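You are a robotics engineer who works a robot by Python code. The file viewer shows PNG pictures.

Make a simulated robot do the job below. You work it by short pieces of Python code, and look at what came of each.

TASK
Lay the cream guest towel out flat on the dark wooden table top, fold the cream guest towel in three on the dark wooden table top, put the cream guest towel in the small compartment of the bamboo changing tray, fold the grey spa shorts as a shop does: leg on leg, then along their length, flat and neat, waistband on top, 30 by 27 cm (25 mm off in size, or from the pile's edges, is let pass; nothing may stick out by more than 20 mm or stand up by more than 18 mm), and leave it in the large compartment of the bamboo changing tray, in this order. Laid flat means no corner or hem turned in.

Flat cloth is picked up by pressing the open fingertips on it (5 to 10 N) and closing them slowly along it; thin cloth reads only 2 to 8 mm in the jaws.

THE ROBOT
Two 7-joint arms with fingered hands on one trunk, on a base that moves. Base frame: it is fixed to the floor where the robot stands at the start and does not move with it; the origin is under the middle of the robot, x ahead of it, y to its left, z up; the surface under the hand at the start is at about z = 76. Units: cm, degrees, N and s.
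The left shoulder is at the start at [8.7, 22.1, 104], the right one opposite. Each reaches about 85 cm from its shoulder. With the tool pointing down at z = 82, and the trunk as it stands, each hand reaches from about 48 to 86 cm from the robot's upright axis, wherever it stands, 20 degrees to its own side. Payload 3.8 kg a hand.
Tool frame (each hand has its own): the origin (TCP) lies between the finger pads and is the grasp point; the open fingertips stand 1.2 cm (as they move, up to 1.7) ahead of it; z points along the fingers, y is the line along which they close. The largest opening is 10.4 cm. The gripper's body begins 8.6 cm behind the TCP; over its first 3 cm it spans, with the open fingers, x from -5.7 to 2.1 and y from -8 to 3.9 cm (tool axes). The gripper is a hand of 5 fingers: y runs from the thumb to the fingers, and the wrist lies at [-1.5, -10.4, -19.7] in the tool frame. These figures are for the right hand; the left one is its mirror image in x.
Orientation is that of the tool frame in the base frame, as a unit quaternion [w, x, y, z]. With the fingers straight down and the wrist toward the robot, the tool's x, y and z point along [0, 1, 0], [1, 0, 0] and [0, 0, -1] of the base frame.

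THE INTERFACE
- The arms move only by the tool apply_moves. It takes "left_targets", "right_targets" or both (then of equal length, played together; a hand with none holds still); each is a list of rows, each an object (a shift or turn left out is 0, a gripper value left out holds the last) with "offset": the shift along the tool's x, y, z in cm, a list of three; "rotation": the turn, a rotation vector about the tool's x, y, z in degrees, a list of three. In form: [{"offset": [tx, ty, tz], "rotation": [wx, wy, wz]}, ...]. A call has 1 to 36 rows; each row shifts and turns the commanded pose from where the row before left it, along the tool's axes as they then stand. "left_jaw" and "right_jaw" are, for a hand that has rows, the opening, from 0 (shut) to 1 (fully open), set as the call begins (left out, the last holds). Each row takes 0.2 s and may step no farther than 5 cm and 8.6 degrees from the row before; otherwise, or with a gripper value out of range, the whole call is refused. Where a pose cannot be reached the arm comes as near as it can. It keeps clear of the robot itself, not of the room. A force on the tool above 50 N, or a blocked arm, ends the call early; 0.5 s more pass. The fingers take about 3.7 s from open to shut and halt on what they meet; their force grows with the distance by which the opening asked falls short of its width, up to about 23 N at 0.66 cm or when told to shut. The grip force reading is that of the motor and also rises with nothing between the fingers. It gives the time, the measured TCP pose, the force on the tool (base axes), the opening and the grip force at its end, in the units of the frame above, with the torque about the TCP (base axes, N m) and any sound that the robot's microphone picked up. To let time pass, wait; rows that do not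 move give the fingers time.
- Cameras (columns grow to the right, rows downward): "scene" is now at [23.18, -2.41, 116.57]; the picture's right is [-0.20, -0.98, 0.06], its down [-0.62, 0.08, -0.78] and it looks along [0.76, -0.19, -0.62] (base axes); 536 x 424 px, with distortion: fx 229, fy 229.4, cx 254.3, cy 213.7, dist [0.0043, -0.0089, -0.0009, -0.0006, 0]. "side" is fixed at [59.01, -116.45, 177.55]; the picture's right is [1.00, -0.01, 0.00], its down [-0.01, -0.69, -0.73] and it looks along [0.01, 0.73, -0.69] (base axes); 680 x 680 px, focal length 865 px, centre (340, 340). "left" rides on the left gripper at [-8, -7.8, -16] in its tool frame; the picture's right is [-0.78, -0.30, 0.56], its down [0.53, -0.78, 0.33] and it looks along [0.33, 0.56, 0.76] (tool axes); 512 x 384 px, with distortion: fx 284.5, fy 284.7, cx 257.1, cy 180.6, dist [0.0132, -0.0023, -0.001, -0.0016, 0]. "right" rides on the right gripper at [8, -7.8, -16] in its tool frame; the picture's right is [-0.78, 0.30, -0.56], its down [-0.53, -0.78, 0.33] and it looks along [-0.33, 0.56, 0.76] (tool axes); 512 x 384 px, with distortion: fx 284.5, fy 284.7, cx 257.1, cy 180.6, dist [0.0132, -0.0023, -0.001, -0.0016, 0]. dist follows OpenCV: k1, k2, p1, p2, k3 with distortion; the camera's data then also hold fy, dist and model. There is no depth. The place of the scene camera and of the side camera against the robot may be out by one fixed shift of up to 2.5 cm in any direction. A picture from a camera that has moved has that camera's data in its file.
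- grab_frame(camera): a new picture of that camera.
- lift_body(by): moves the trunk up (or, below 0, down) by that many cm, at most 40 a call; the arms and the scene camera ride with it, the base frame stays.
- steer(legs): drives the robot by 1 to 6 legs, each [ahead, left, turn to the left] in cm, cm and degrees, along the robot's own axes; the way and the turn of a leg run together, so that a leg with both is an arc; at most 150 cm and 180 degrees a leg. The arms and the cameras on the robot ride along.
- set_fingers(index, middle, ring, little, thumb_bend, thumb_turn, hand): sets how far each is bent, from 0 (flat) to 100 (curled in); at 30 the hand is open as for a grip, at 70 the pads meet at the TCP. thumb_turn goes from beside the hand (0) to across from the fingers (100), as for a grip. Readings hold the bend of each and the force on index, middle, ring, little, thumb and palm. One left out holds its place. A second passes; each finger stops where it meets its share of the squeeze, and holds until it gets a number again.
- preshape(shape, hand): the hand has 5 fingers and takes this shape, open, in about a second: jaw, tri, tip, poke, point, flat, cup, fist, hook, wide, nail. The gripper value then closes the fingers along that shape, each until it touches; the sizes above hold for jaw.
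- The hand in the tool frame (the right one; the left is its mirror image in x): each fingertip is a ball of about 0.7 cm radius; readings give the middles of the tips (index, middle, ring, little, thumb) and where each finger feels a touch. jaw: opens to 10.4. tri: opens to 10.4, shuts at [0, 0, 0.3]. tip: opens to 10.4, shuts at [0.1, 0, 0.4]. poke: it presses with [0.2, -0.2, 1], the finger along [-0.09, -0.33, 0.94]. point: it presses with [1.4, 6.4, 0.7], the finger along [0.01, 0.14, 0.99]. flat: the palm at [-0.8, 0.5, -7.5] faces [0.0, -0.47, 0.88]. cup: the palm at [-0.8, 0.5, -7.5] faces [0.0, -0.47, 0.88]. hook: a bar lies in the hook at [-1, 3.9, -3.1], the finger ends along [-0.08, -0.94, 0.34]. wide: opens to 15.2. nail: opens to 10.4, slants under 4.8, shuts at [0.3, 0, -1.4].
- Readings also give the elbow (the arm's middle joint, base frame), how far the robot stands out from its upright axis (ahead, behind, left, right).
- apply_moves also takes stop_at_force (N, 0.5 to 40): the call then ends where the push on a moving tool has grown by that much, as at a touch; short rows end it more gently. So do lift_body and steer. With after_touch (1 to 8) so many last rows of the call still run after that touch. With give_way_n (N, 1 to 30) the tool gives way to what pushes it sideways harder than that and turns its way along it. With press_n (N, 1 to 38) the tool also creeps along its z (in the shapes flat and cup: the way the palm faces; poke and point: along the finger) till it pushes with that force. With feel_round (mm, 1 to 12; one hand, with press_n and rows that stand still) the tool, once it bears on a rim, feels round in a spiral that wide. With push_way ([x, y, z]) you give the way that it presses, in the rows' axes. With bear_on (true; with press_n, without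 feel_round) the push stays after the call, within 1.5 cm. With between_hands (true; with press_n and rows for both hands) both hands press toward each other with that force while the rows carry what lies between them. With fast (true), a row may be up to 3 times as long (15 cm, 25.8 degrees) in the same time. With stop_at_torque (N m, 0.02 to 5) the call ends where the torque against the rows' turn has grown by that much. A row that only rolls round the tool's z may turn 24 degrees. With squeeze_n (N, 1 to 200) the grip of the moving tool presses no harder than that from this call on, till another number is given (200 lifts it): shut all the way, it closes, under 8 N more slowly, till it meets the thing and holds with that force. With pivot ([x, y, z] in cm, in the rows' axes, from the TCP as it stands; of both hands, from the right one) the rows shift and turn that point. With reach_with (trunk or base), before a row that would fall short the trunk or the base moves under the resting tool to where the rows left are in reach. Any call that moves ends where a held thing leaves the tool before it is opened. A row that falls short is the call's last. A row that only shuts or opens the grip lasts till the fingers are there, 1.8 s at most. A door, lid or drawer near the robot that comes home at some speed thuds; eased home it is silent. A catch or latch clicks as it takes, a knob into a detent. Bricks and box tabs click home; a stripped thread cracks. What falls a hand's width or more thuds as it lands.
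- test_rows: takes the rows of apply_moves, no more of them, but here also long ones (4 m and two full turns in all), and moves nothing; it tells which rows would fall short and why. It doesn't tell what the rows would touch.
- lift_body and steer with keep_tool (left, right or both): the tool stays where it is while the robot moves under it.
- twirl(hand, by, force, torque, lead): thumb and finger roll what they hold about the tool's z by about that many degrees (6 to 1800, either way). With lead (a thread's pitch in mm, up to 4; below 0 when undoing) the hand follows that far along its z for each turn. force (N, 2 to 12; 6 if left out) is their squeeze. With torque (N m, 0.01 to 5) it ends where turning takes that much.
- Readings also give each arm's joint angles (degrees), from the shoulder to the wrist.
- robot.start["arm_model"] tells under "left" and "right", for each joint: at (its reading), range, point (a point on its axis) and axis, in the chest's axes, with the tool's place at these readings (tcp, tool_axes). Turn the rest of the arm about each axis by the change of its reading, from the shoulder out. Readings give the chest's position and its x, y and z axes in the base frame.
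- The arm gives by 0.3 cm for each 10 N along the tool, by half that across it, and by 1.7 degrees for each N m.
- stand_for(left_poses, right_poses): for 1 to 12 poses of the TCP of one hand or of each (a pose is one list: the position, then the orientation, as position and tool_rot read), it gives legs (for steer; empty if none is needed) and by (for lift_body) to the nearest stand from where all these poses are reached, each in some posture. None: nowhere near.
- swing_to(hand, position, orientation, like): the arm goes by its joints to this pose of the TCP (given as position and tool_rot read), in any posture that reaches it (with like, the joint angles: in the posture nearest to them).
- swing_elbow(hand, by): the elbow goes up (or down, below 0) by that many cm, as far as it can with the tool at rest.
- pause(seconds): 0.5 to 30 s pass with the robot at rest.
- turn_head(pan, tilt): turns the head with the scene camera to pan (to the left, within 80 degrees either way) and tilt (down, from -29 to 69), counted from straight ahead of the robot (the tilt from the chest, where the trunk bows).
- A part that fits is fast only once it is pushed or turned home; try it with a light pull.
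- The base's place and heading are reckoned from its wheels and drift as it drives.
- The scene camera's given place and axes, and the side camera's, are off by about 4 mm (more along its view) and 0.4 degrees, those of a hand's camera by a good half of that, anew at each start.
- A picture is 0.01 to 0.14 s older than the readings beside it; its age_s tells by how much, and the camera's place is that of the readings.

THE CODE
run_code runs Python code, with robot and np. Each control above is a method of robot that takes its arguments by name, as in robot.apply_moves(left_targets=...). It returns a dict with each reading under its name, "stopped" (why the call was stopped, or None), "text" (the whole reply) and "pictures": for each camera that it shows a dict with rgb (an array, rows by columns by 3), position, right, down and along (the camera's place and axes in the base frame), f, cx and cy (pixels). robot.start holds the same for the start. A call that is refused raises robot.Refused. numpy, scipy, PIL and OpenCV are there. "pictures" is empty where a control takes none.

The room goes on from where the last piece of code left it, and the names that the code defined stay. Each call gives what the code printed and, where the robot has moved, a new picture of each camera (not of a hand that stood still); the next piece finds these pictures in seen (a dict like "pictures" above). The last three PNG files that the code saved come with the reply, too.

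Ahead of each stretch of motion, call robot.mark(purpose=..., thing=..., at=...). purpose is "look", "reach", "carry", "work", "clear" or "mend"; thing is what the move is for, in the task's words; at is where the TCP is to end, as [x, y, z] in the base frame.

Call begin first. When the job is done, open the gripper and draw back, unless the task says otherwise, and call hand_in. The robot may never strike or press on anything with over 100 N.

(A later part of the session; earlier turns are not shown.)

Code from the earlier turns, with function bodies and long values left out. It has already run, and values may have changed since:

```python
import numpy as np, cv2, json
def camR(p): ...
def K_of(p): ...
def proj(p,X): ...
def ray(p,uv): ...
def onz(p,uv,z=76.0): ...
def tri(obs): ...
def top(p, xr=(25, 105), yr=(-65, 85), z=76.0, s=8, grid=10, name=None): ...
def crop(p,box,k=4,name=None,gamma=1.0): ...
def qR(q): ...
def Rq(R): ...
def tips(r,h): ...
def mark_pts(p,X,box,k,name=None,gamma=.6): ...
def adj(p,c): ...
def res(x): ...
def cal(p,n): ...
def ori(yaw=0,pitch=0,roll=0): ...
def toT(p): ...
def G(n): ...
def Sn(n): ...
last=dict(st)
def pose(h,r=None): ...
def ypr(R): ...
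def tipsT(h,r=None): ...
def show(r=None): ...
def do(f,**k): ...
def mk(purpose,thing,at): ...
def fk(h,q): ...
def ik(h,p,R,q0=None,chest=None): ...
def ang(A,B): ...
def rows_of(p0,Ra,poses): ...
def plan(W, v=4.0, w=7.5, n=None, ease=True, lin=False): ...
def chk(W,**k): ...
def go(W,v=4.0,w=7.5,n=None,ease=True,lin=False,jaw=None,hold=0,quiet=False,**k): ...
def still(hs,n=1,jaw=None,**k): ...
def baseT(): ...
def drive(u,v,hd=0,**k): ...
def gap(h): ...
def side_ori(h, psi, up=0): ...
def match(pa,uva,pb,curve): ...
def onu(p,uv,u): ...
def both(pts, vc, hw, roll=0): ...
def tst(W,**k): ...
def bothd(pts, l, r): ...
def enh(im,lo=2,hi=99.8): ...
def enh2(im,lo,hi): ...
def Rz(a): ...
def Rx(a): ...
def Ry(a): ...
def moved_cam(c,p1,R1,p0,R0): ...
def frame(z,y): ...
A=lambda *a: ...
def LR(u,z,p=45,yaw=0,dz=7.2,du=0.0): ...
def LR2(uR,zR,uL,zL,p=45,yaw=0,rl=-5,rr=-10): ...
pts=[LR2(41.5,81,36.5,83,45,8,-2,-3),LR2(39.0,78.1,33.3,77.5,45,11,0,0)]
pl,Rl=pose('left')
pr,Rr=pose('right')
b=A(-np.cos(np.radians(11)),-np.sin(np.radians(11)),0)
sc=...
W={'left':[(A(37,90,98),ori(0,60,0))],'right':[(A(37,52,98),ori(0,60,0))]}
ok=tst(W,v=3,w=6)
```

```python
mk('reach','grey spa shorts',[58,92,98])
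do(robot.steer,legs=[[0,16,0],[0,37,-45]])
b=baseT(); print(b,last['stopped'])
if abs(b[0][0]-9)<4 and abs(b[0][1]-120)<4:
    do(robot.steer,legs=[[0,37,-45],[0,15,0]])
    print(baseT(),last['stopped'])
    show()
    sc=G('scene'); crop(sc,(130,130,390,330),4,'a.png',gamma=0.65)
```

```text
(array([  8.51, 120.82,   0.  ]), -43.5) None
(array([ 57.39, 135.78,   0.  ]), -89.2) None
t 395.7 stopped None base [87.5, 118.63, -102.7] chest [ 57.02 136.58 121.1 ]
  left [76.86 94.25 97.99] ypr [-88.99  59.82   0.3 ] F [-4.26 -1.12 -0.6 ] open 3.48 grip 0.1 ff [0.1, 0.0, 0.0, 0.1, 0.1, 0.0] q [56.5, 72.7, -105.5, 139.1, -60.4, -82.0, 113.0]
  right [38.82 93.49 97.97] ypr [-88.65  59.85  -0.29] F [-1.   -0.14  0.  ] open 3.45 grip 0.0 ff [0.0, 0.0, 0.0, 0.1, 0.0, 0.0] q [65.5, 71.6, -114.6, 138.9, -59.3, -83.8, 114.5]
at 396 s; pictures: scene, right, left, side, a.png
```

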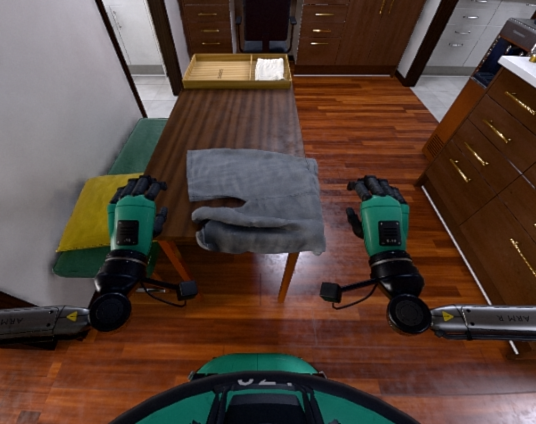

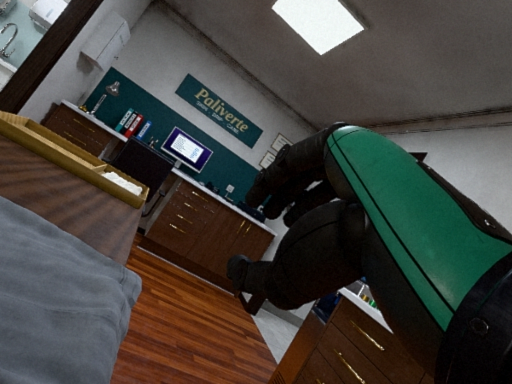

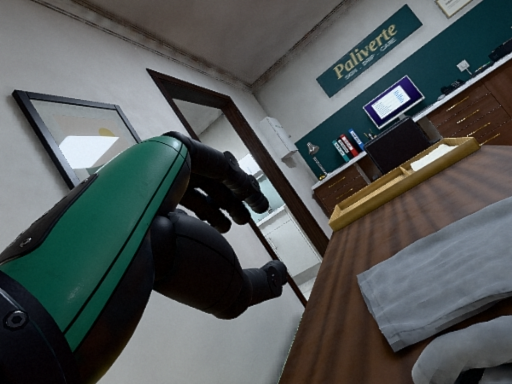

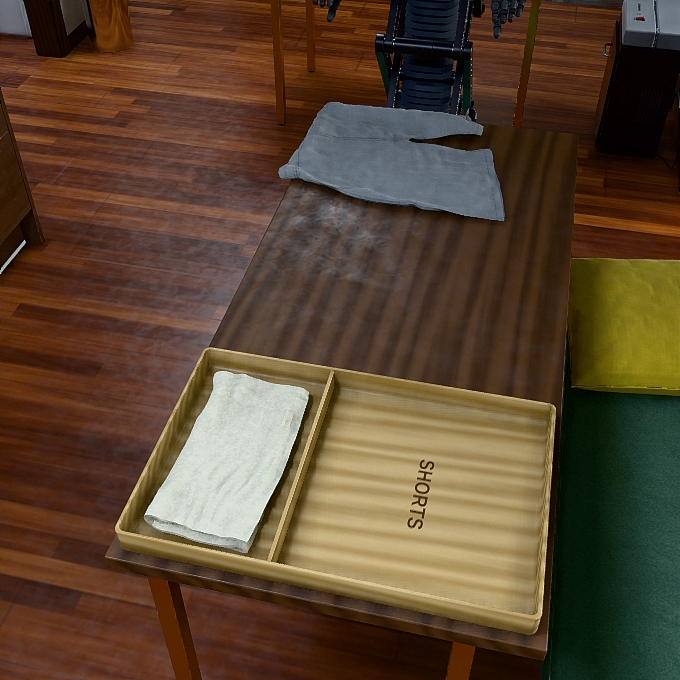

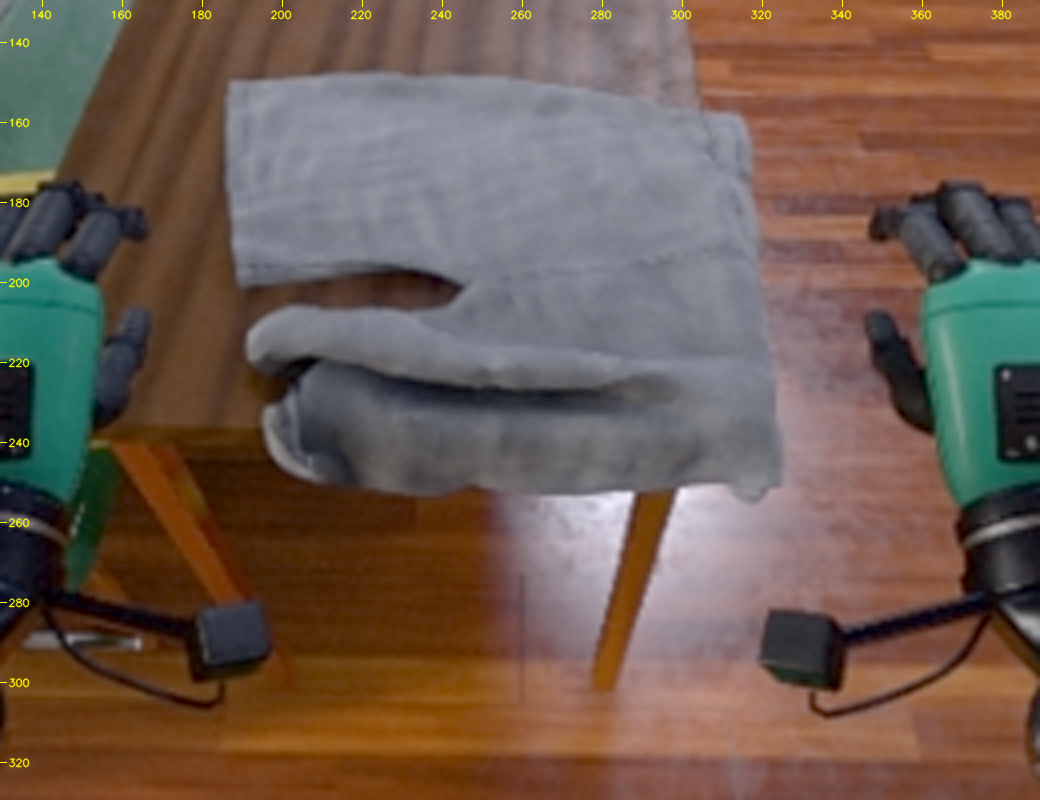

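```python
sc=G('scene'); sd=G('side')
im=top(sc,(25,105),(35,105),76.05,10,5,'a.png')
crop(sc,(180,195,340,270),7,'b.png',gamma=0.6)
for nm,a,b in [('HB',(186.5,149.5),(504,220.5)),('inner',(189,200.5),(491,148.5)),('crotch',(246,201),(409,140))]:
    print(nm,np.round(onz(sc,a,76.6),1),np.round(onz(sd,b,76.6),1))
for uv in [(303,152),(294,92),(146,171),(182,92),(165,236.5),(192,237)]: print(uv,np.round(onz(sc,uv,76.05),1))
```

```text
HB [[85.  50.4 76.6]] [[85.2 49.8 76.6]]
inner [[79.1 76.5 76.6]] [[79.8 76.8 76.6]]
crotch [[60.7 76.4 76.6]] [[61.2 76.1 76.6]]
(303, 152) [[39.4 50.4 76. ]]
(294, 92) [[38.5  0.7 76. ]]
(146, 171) [[97.5 62.4 76. ]]
(182, 92) [[97.1  1.9 76. ]]
(165, 236.5) [[83.6 89.9 76. ]]
(192, 237) [[75.8 89.9 76.1]]
at 396 s; pictures: a.png, b.png
```

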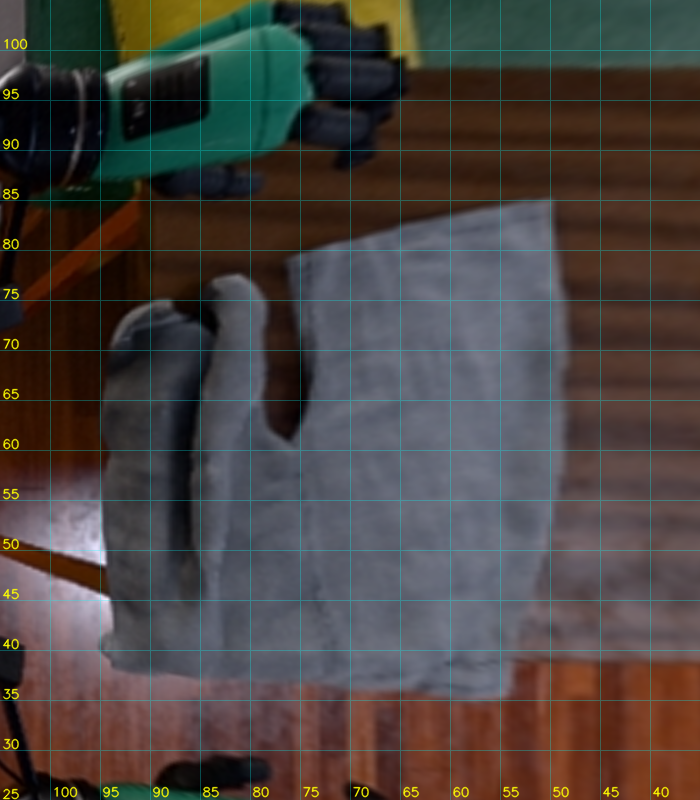

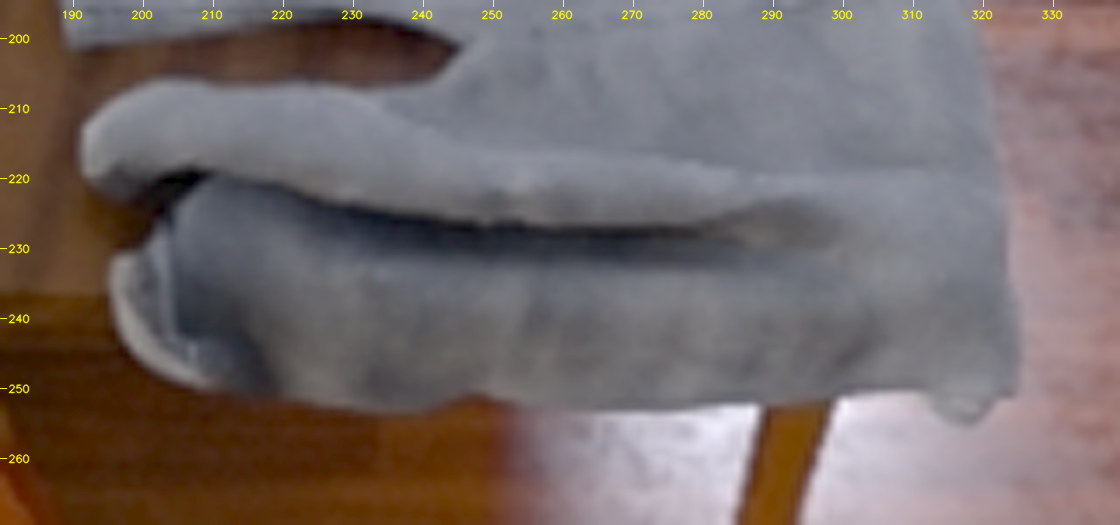

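```python
mk('reach','grey spa shorts',[58,94,83])
sc_hi=sc
do(robot.lift_body,by=-15)
show()
sc=G('scene'); lf=G('left'); rt=G('right')
crop(sc,(150,140,370,270),5,'a.png',gamma=0.6)
crop(lf,(250,120,512,384),3.5,'b.png',gamma=0.6)
crop(rt,(0,120,262,384),3.5,'c.png',gamma=0.6)
```

```text
t 398.2 stopped None base [87.48, 118.64, -102.7] chest [ 57.12 131.17 105.21]
  left [76.86 93.92 79.47] ypr [-88.9   55.39   0.16] F [-3.84 -1.13 -0.3 ] open 3.48 grip 0.0 ff [0.1, 0.1, 0.0, 0.0, 0.0, 0.0] q [20.3, 75.1, -66.8, 144.2, -68.5, -76.2, 108.0]
  right [38.85 93.18 79.45] ypr [-88.36  55.42  -0.39] F [-0.97 -0.23 -0.2 ] open 3.45 grip 0.2 ff [0.0, 0.0, 0.1, 0.1, 0.1, 0.0] q [26.0, 75.5, -72.3, 144.1, -68.0, -76.8, 108.5]
at 398 s; pictures: scene, right, left, side, a.png, b.png, c.png
```

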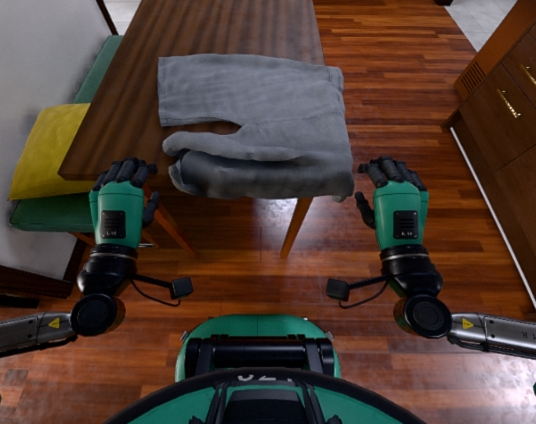

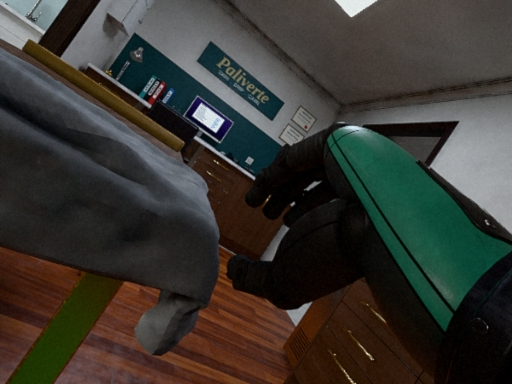

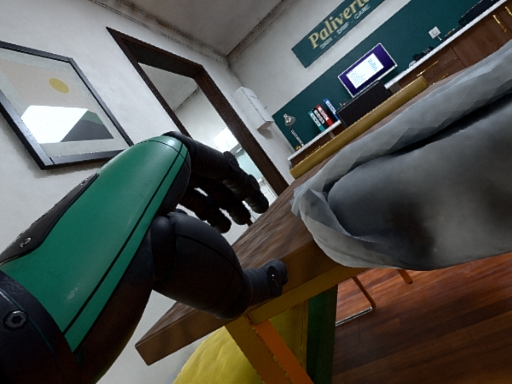

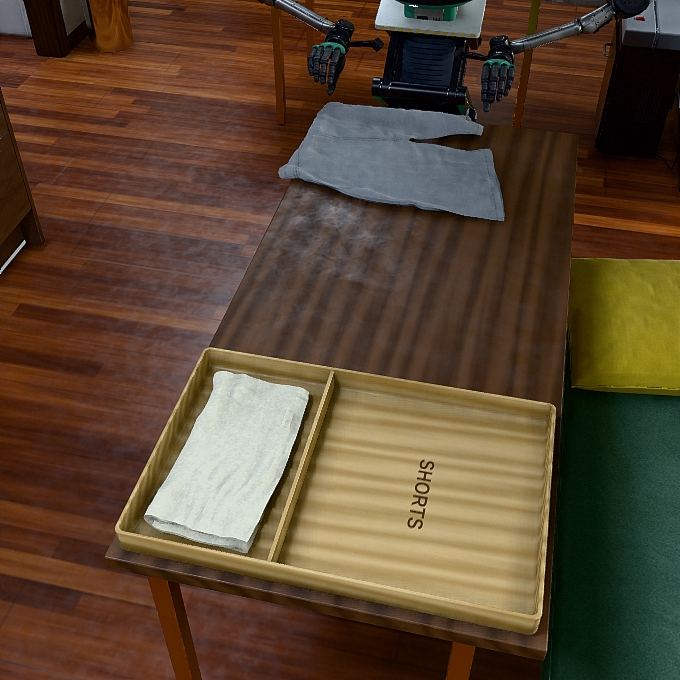

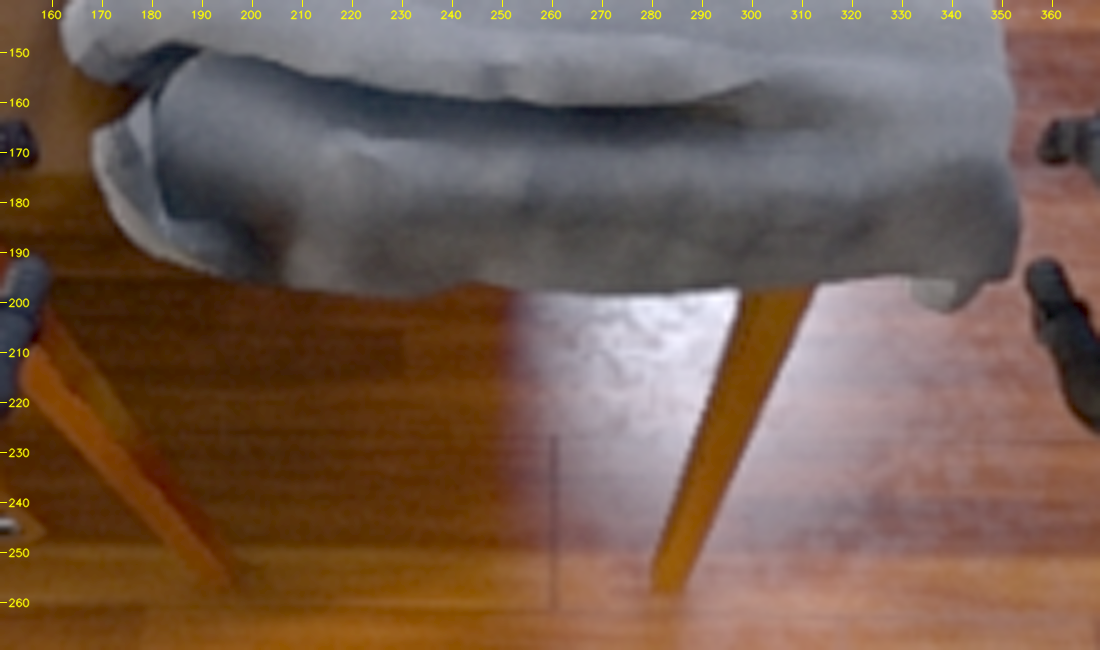

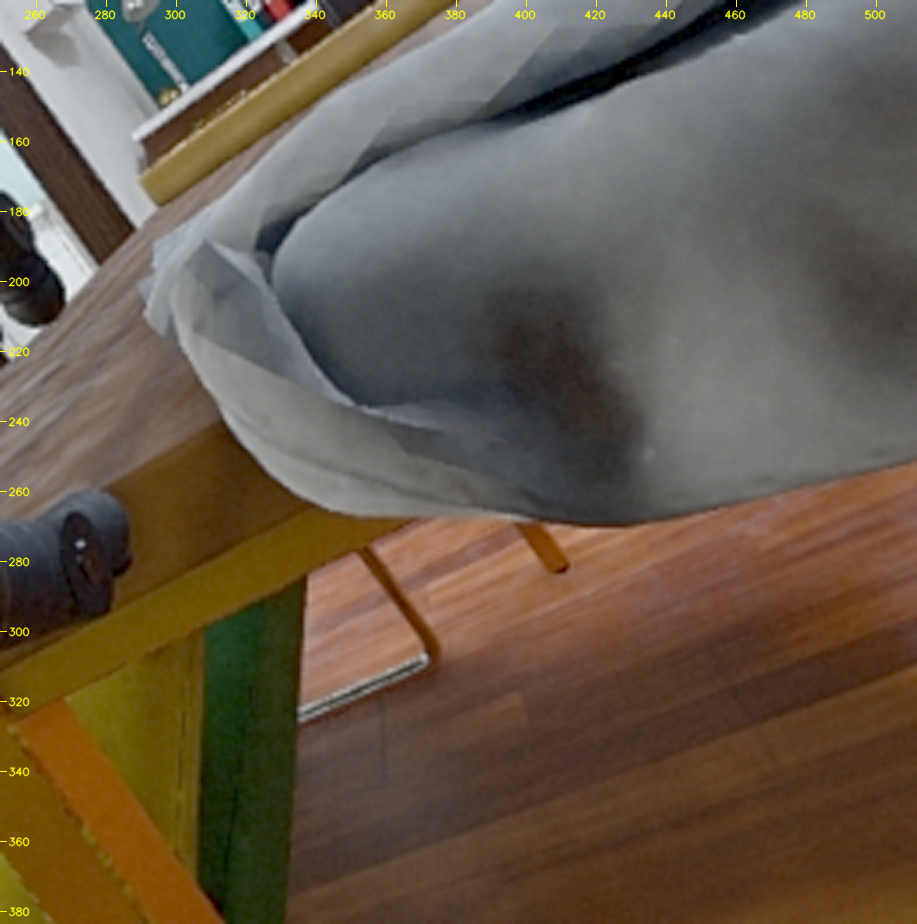

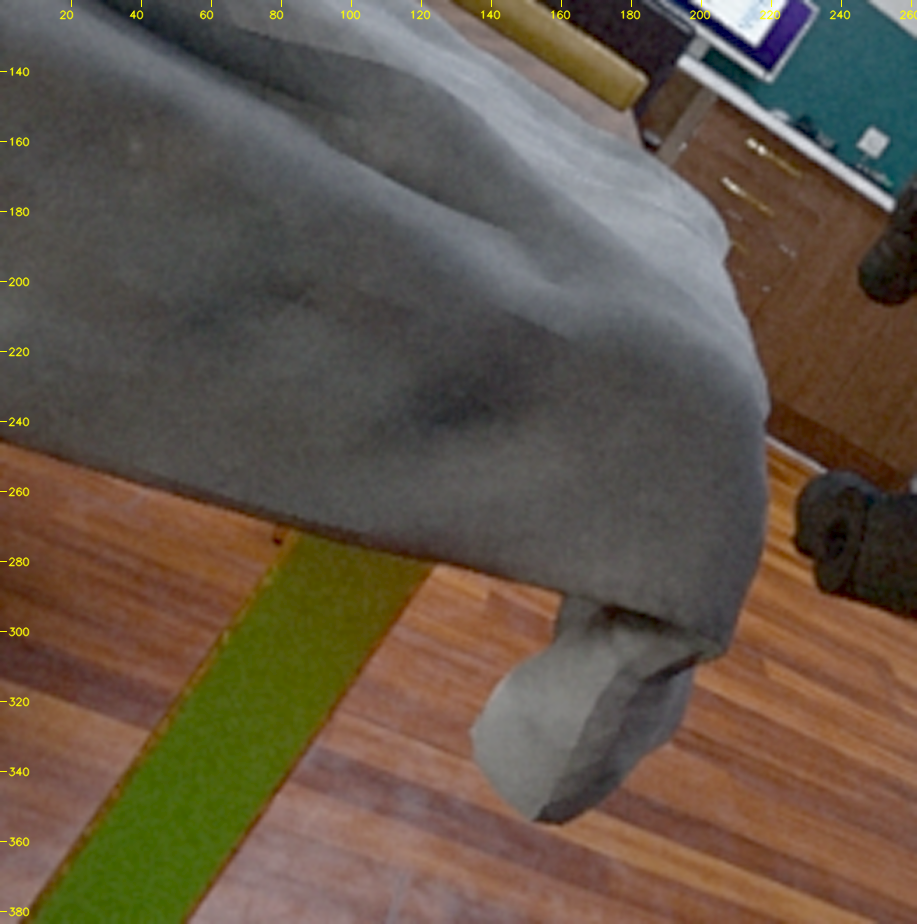

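```python
sd=G('side')
print('H tip',tri([(sc,(180,158)),(lf,(308,188))]))
print('H flap kink',tri([(sc,(182,183)),(lf,(351,235))]))
ce=[(308,188),(299,200),(300,215),(312,235),(325,253),(345,265),(400,268),(430,270),(512,252)]
for uv in [(172,164),(168,171),(172,182),(182,190),(200,196),(225,199)]: print('side edge',uv,match(sc,uv,lf,ce))
print('A low',tri([(sc,(339,202)),(rt,(152,354))]))
print('A left',tri([(sc,(332,198)),(rt,(135,330))]))
print('A cone',tri([(sc,(351,194)),(rt,(206,307))]))
ca=[(0,245),(80,270),(160,290),(206,305)]
for uv in [(280,198),(305,197),(330,195)]: print('edge',uv,match(sc,uv,rt,ca))
print('table corner',tri([(sc,(58,173)),(lf,(136,347))]))
crop(lf,(280,160,440,290),7,'a.png',gamma=0.6)
crop(rt,(110,260,240,370),8,'b.png',gamma=0.55)
crop(sd,(440,90,500,150),14,'c.png',gamma=0.7)
print(lf['position'],rt['position'],sc['position'])
```

```text
H tip (array([72.79, 88.81, 79.82]), [array([-4.6, -0.1]), array([10. , -3.6])])
H flap kink (array([72.21, 91.88, 76.  ]), [array([-0.4, -0. ]), array([ 1.1, -0.3])])
side edge (172, 164) (array([76.48, 84.57, 72.63]), array([332.64, 257.58]))
side edge (168, 171) (array([75.52, 88.9 , 75.83]), array([317.42, 242.51]))
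side edge (172, 182) (array([74.58, 91.04, 75.04]), array([331.03, 256.62]))
side edge (182, 190) (array([72.68, 92.18, 73.86]), array([364.07, 266.04]))
side edge (200, 196) (array([69.33, 92.44, 72.01]), array([429.85, 269.99]))
side edge (225, 199) (array([64.62, 92.02, 70.62]), array([512., 252.]))
A low (array([38.62, 91.06, 67.91]), [array([-1.7,  0. ]), array([5.1, 0.8])])
A left (array([40.53, 90.62, 68.83]), [array([-2.1,  0.3]), array([6.4, 0.5])])
A cone (array([37.77, 92.  , 73.07]), [array([-1. , -0.1]), array([2.4, 0.8])])
edge (280, 198) (array([51.5 , 91.3 , 70.41]), array([  0., 245.]))
edge (305, 197) (array([46.92, 92.13, 71.75]), array([ 71.16, 267.24]))
edge (330, 195) (array([41.88, 92.14, 72.73]), array([154.37, 288.59]))
table corner (array([98.31, 89.78, 75.55]), [array([-0.9,  0.6]), array([ 1.8, -1.4])])
[ 68.4  111.37  82.14] [ 46.5  110.96  82.09] [ 57.37 117.32 114.05]
at 398 s; pictures: a.png, b.png, c.png
```

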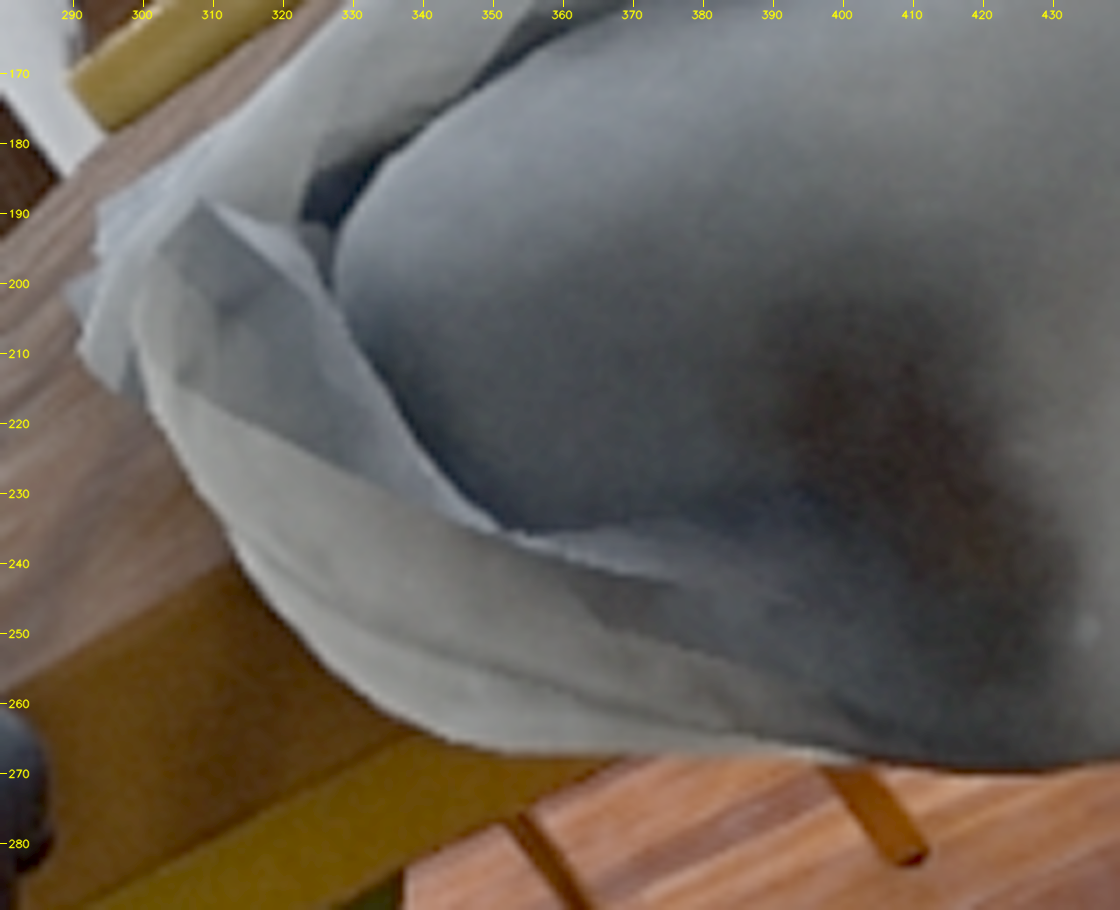

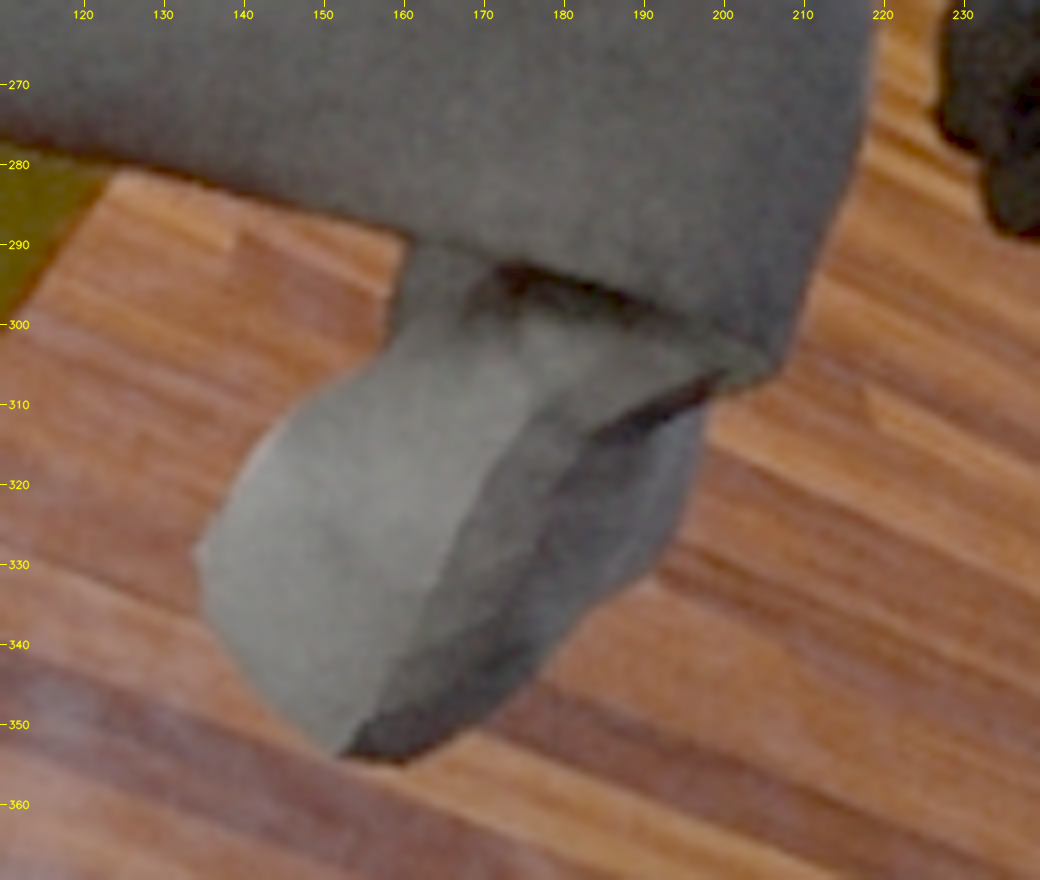

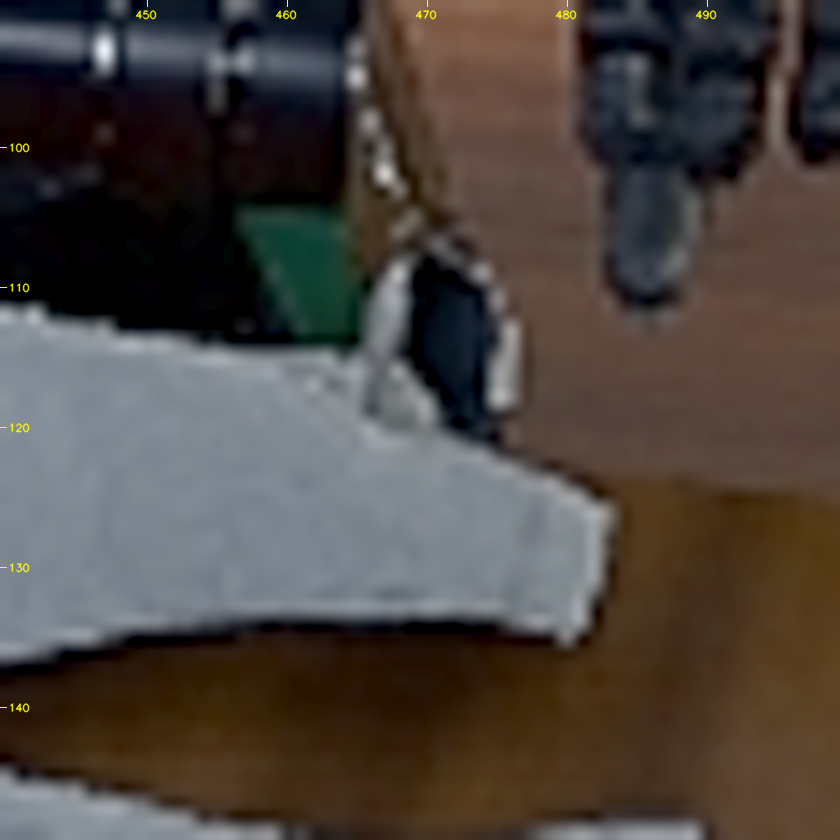

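```python
print('leg left edge',match(sc,(295,205),rt,[(85,270),(45,325),(5,384)]),match(sc,(289,225),rt,[(85,270),(45,325),(5,384)]))
print('leg right edge',match(sc,(308,205),rt,[(124,281),(85,335),(52,384)]))
print('apron bottom',match(sc,(150,196),lf,[(250,325),(330,285),(365,268)]))
print('edge bottom',match(sc,(120,181),lf,[(150,366),(250,313),(335,266)]))
for psi in (-105,-120,-135):
  for up in (0,25):
    q,e=ik('right',A(39,90,70.5),side_ori('right',psi,up),q0=np.array([0,10,0,110,70,50,0.])); print('R',psi,up,np.round(q),np.round(e,1))
for p,R,nm in [((73.8,89.6,77.6),ori(-180,25,0),'ear'),((73.8,89.6,77.6),ori(-150,20,0),'ear2'),((77,92,62),ori(-135,110,0),'low'),((77,92,62),ori(-160,130,0),'low2')]:
    q,e=ik('left',A(*p),R); print('L',nm,np.round(q),np.round(e,1))
```

```text
leg left edge (array([46.25, 86.38, 57.89]), array([  5., 384.])) (array([47.96, 95.69, 66.29]), array([  5., 384.]))
leg right edge (array([43.34, 87.74, 60.36]), array([ 52., 384.]))
apron bottom (array([78.66, 94.06, 74.43]), array([282.16, 308.92]))
edge bottom (array([86.39, 89.89, 73.39]), array([231.41, 322.85]))
R -105 0 [ -8. -13. -21.  99.  67.  72.  10.] 0.0
R -105 25 [  4.  -8. -22.  76.  56.  89.  39.] 0.0
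R -120 0 [  0. -21. -18.  88.  65.  86.  10.] 0.0
R -120 25 [ 12. -16. -17.  65.  56. 101.  36.] 0.0
R -135 0 [ 14. -21. -19.  75.  72. 106.  10.] 0.0
R -135 25 [ 23. -21.  -9.  52.  57. 113.  35.] 0.6
L ear [ 60.  68. -57. 103. -46.  60.  99.] 0.0
L ear2 [ 53.  81. -56. 124. -71.  28. 138.] 0.0
L low [  46.   37. -105.   59. -120. -113.  170.] 8.2
L low2 [  52.   40. -108.   70. -133. -113.  170.] 20.2
at 398 s; pictures: none, as the robot has not moved
```

```python
def tcp_for(tip,R,loc): return np.array(tip,float)-R@np.array(loc,float)
Rl=ori(-90,55,0); th=(0,-3.7,0.3)
l0=tcp_for((71.0,91.5,81.0),Rl,th); l1=tcp_for((70.8,89.0,78.7),Rl,th); l2=tcp_for((75.5,89.3,77.9),Rl,th); l3=tcp_for((81,91.0,77.2),Rl,th)
print(l0,l1,l2,l3)
up=A(75.5,92,85)
W={'left':[(up,Rl),(l0,Rl),(l1,Rl)],
   'right':[(A(39.5,96,78),ori(-110,60,30)),(A(42,97,73),ori(-160,40,65)),(A(43.5,97,69.5),side_ori('right',-122,10))]}
W['right']=[(A(39.5,95,77),frame((-0.1,-0.9,-0.4),(-0.5,-0.3,0.8))),(A(42,96.5,72.5),frame((-0.35,-0.92,-0.1),(-0.85,0.3,0.4))),(A(43.5,97,69.5),side_ori('right',-122,10))]
ok=tst(W,v=2,w=6)
```

```text
[71.   89.62 84.2 ] [70.8  87.12 81.9 ] [75.5  87.42 81.1 ] [81.   89.12 80.4 ]
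21 left hand would fall short: row 1, 2, 3, 4, 5 (row 1: joint 4 at its end (1 is at the shoulder); short by 0.4 cm and 0.0 degrees; another posture of the arm reaches the last pose; with reach_with the robot looks for a place from which the rows are in reach)
right hand would fall short: row 14, 15, 16, 17, 18, 19, 20 (row 14: the arm would meet the robot's body; short by 0.5 cm and 4.0 degrees; no clear posture reaches the last pose from here; it does with the base -14.1 cm ahead and 14.1 to the left; it does with the tool turned by [12.0, -18.0, -21.0] degrees about the base axes; with reach_with the robot looks for a place from which the rows are in reach)
left
at 398 s; pictures: scene, side
```

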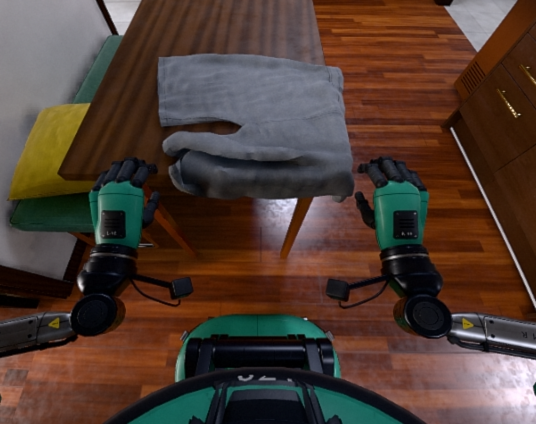

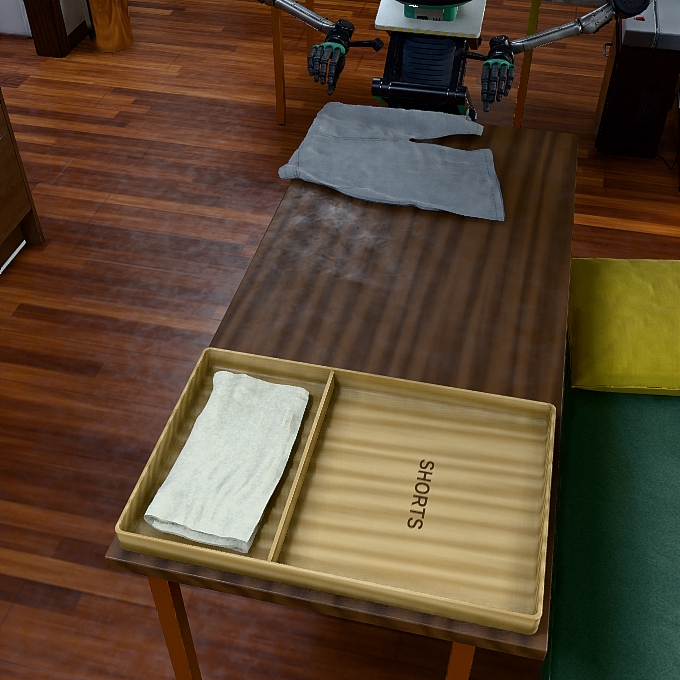

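```python
mk('reach','grey spa shorts',[77,103,79.5])
do(robot.steer,legs=[[-9,2,0]])
print(baseT())
W={'left':[(A(74,96,84),Rl),(l0,Rl),(l1,Rl)],
   'right':[(A(41,100.5,76.5),frame((-0.1,-0.9,-0.4),(-0.5,-0.3,0.8))),(A(42.5,98.5,72.5),frame((-0.35,-0.92,-0.1),(-0.85,0.3,0.4))),(A(43.5,97,69.5),side_ori('right',-120,10))]}
ok=tst(W,v=2,w=6)
if ok:
    mk('mend','grey spa shorts',l1)
    go(W,v=2,w=6,hold=1,jaw={'left':0.58,'right':0.45})
    print(tipsT('left')[4])
    sc=G('scene'); lf=G('left'); rt=G('right')
    crop(sc,(140,100,380,230),4.5,'a.png',gamma=0.6)
    crop(lf,(220,180,480,384),4,'b.png',gamma=0.6)
    crop(rt,(60,120,340,384),3.5,'c.png',gamma=0.55)
```

```text
(array([ 58.94, 144.77,   0.  ]), -89.0)
21 left hand would fall short: row 2 (row 2: joint 4 at its end (1 is at the shoulder); short by 0.8 cm and 0.0 degrees; another posture of the arm reaches the last pose; with reach_with the robot looks for a place from which the rows are in reach)
right hand would fall short: row 18, 19, 20 (row 18: joint 7 at its end (1 is at the shoulder); short by 0.7 cm and 6.0 degrees; no clear posture reaches the last pose from here; it does with the base 0.0 cm ahead and 20.0 to the left; it does with the tool turned by [22.0, -21.0, 0.0] degrees about the base axes; with reach_with the robot looks for a place from which the rows are in reach)
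left
at 400 s; pictures: scene, right, left, side
```

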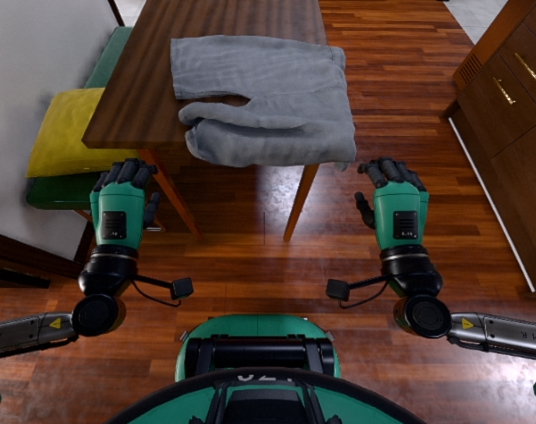

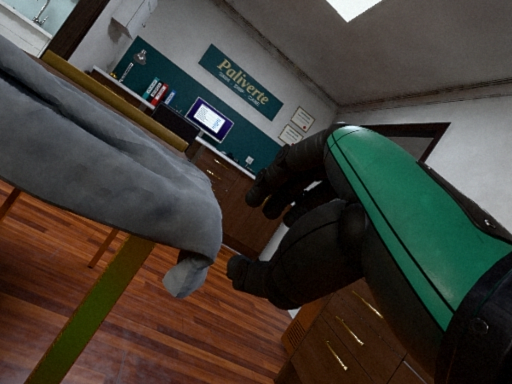

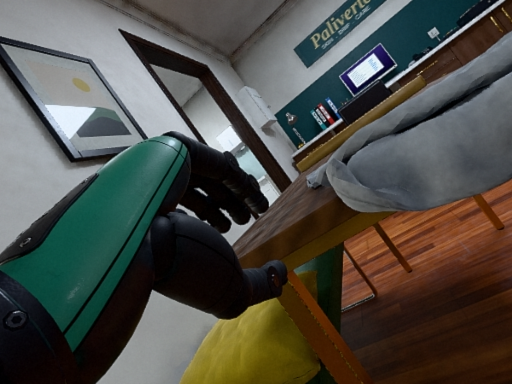

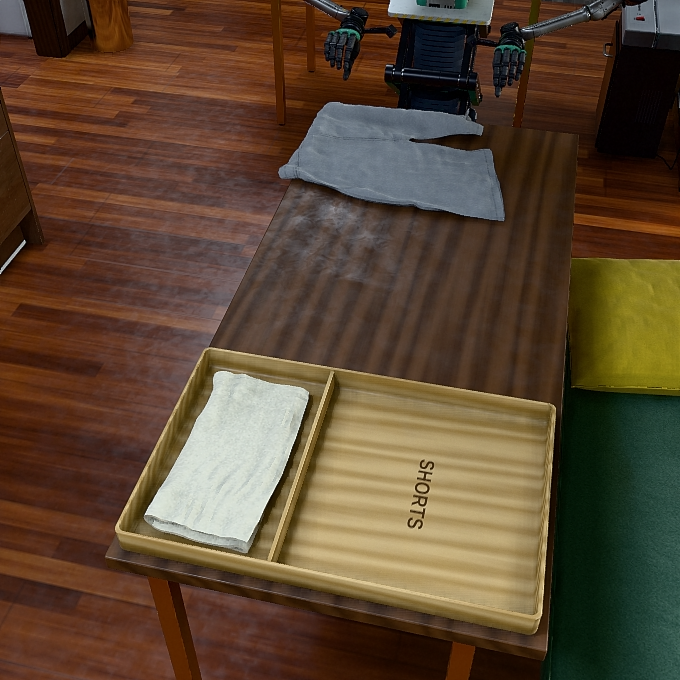

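```python
mk('reach','grey spa shorts',pose('right')[0])
do(robot.swing_elbow,hand='right',by=-22)
show()
print(last['left_elbow'],last['right_elbow'],last['stopped'])
W={'left':[(A(75,95,83.5),Rl),(l0,Rl),(l1,Rl)],
   'right':[(A(41,100.5,76.5),frame((-0.1,-0.9,-0.4),(-0.5,-0.3,0.8))),(A(42.5,98.5,72.5),frame((-0.35,-0.92,-0.1),(-0.85,0.3,0.4))),(A(43.5,97,69.5),side_ori('right',-120,10))]}
ok=tst(W,v=2,w=6)
```

```text
t 402.6 stopped None base [91.11, 127.01, -102.5] chest [ 59.07 140.01 105.14]
  left [ 78.76 102.84  79.24] ypr [-89.    55.38   0.33] F [-3.82 -1.23 -0.5 ] open 3.48 grip 0.1 ff [0.0, 0.1, 0.1, 0.1, 0.1, 0.0] q [20.3, 75.0, -66.9, 144.0, -68.7, -76.2, 108.0]
  right [ 40.74 102.11  79.25] ypr [-88.12  55.13  -0.79] F [-0.73  0.03  0.  ] open 3.45 grip 0.1 ff [0.1, 0.0, 0.0, 0.0, 0.1, 0.0] q [-35.3, 12.4, -6.1, 144.1, -87.4, -13.3, 89.3]
[137.29, 105.9, 93.99] [66.41, 144.59, 83.76] None
21 right hand would fall short: row 18, 19, 20 (row 18: joint 7 at its end (1 is at the shoulder); short by 0.7 cm and 6.0 degrees; no clear posture reaches the last pose from here; it does with the base 0.0 cm ahead and 20.0 to the left; it does with the tool turned by [22.0, -21.0, 0.0] degrees about the base axes; with reach_with the robot looks for a place from which the rows are in reach)
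left
at 403 s; pictures: scene, side
```

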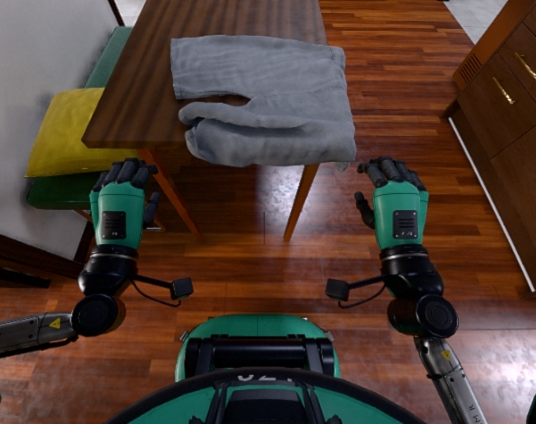

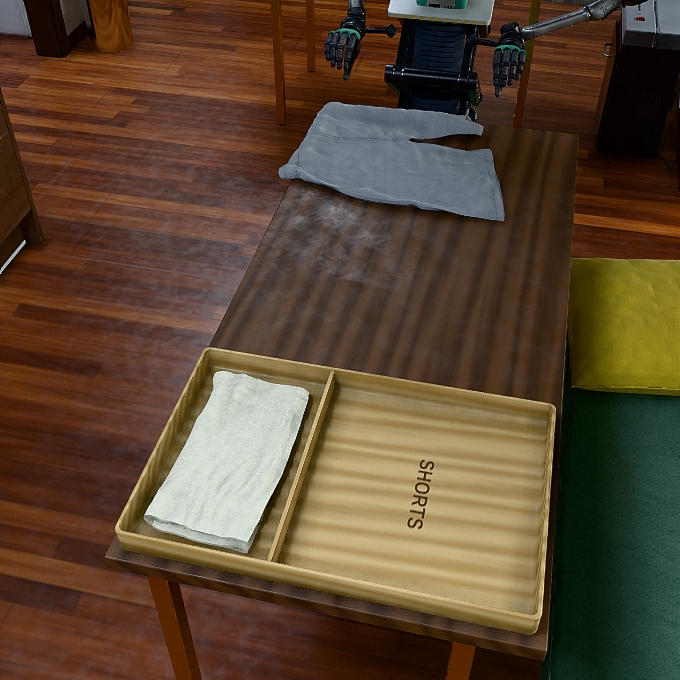

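```python
def sideR(psi,up,tilt):
    R=side_ori('right',psi,up)
    a=R@Rz(tilt); b=R@Rz(-tilt)
    return a if a[2,1]>b[2,1] else b
W={'left':[(A(75,95,83.5),Rl),(l0,Rl),(l1,Rl)],
   'right':[(A(41,100.5,76.5),frame((-0.1,-0.9,-0.4),(-0.4,-0.3,0.85))),(A(42.5,98.5,72.5),frame((-0.3,-0.93,-0.15),(-0.7,0.2,0.6))),(A(43,97,69.5),sideR(-118,5,25))]}
ok=tst(W,v=2,w=6)
if ok:
    mk('mend','grey spa shorts',l1)
    go(W,v=2,w=6,hold=1,jaw={'left':0.58,'right':0.45})
    print(tipsT('left')[4])
    sc=G('scene'); lf=G('left'); rt=G('right')
    crop(sc,(140,100,380,230),4.5,'a.png',gamma=0.6)
    crop(lf,(220,180,480,384),4,'b.png',gamma=0.6)
    crop(rt,(60,120,340,384),3.5,'c.png',gamma=0.55)
```

```text
17 every row is in reach
left 
t 408.0 stopped None base [91.11, 127.01, -102.5] chest [ 59.09 140.04 105.17]
  left [70.81 87.15 81.87] ypr [-89.81  55.04  -0.06] F [-3.96 -1.05 -0.2 ] open 5.83 grip 0.1 ff [0.0, 0.0, 0.0, 0.0, 0.1, 0.0] q [41.5, 46.2, -60.2, 123.5, -46.2, -63.4, 87.5]
  right [43.09 97.19 69.87] ypr [150.82  25.67  94.45] F [-1.19  0.23  0.4 ] open 4.58 grip 0.0 ff [0.1, 0.1, 0.0, 0.0, 0.0, 0.0] q [22.7, 5.0, -51.6, 71.9, -93.6, -115.3, 172.3]
  err {'left': [0.01, 0.03, -0.03], 'right': [0.09, 0.19, 0.37]}
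[70.78 89.1  78.62]
at 408 s; pictures: scene, right, left, side, a.png, b.png, c.png
```

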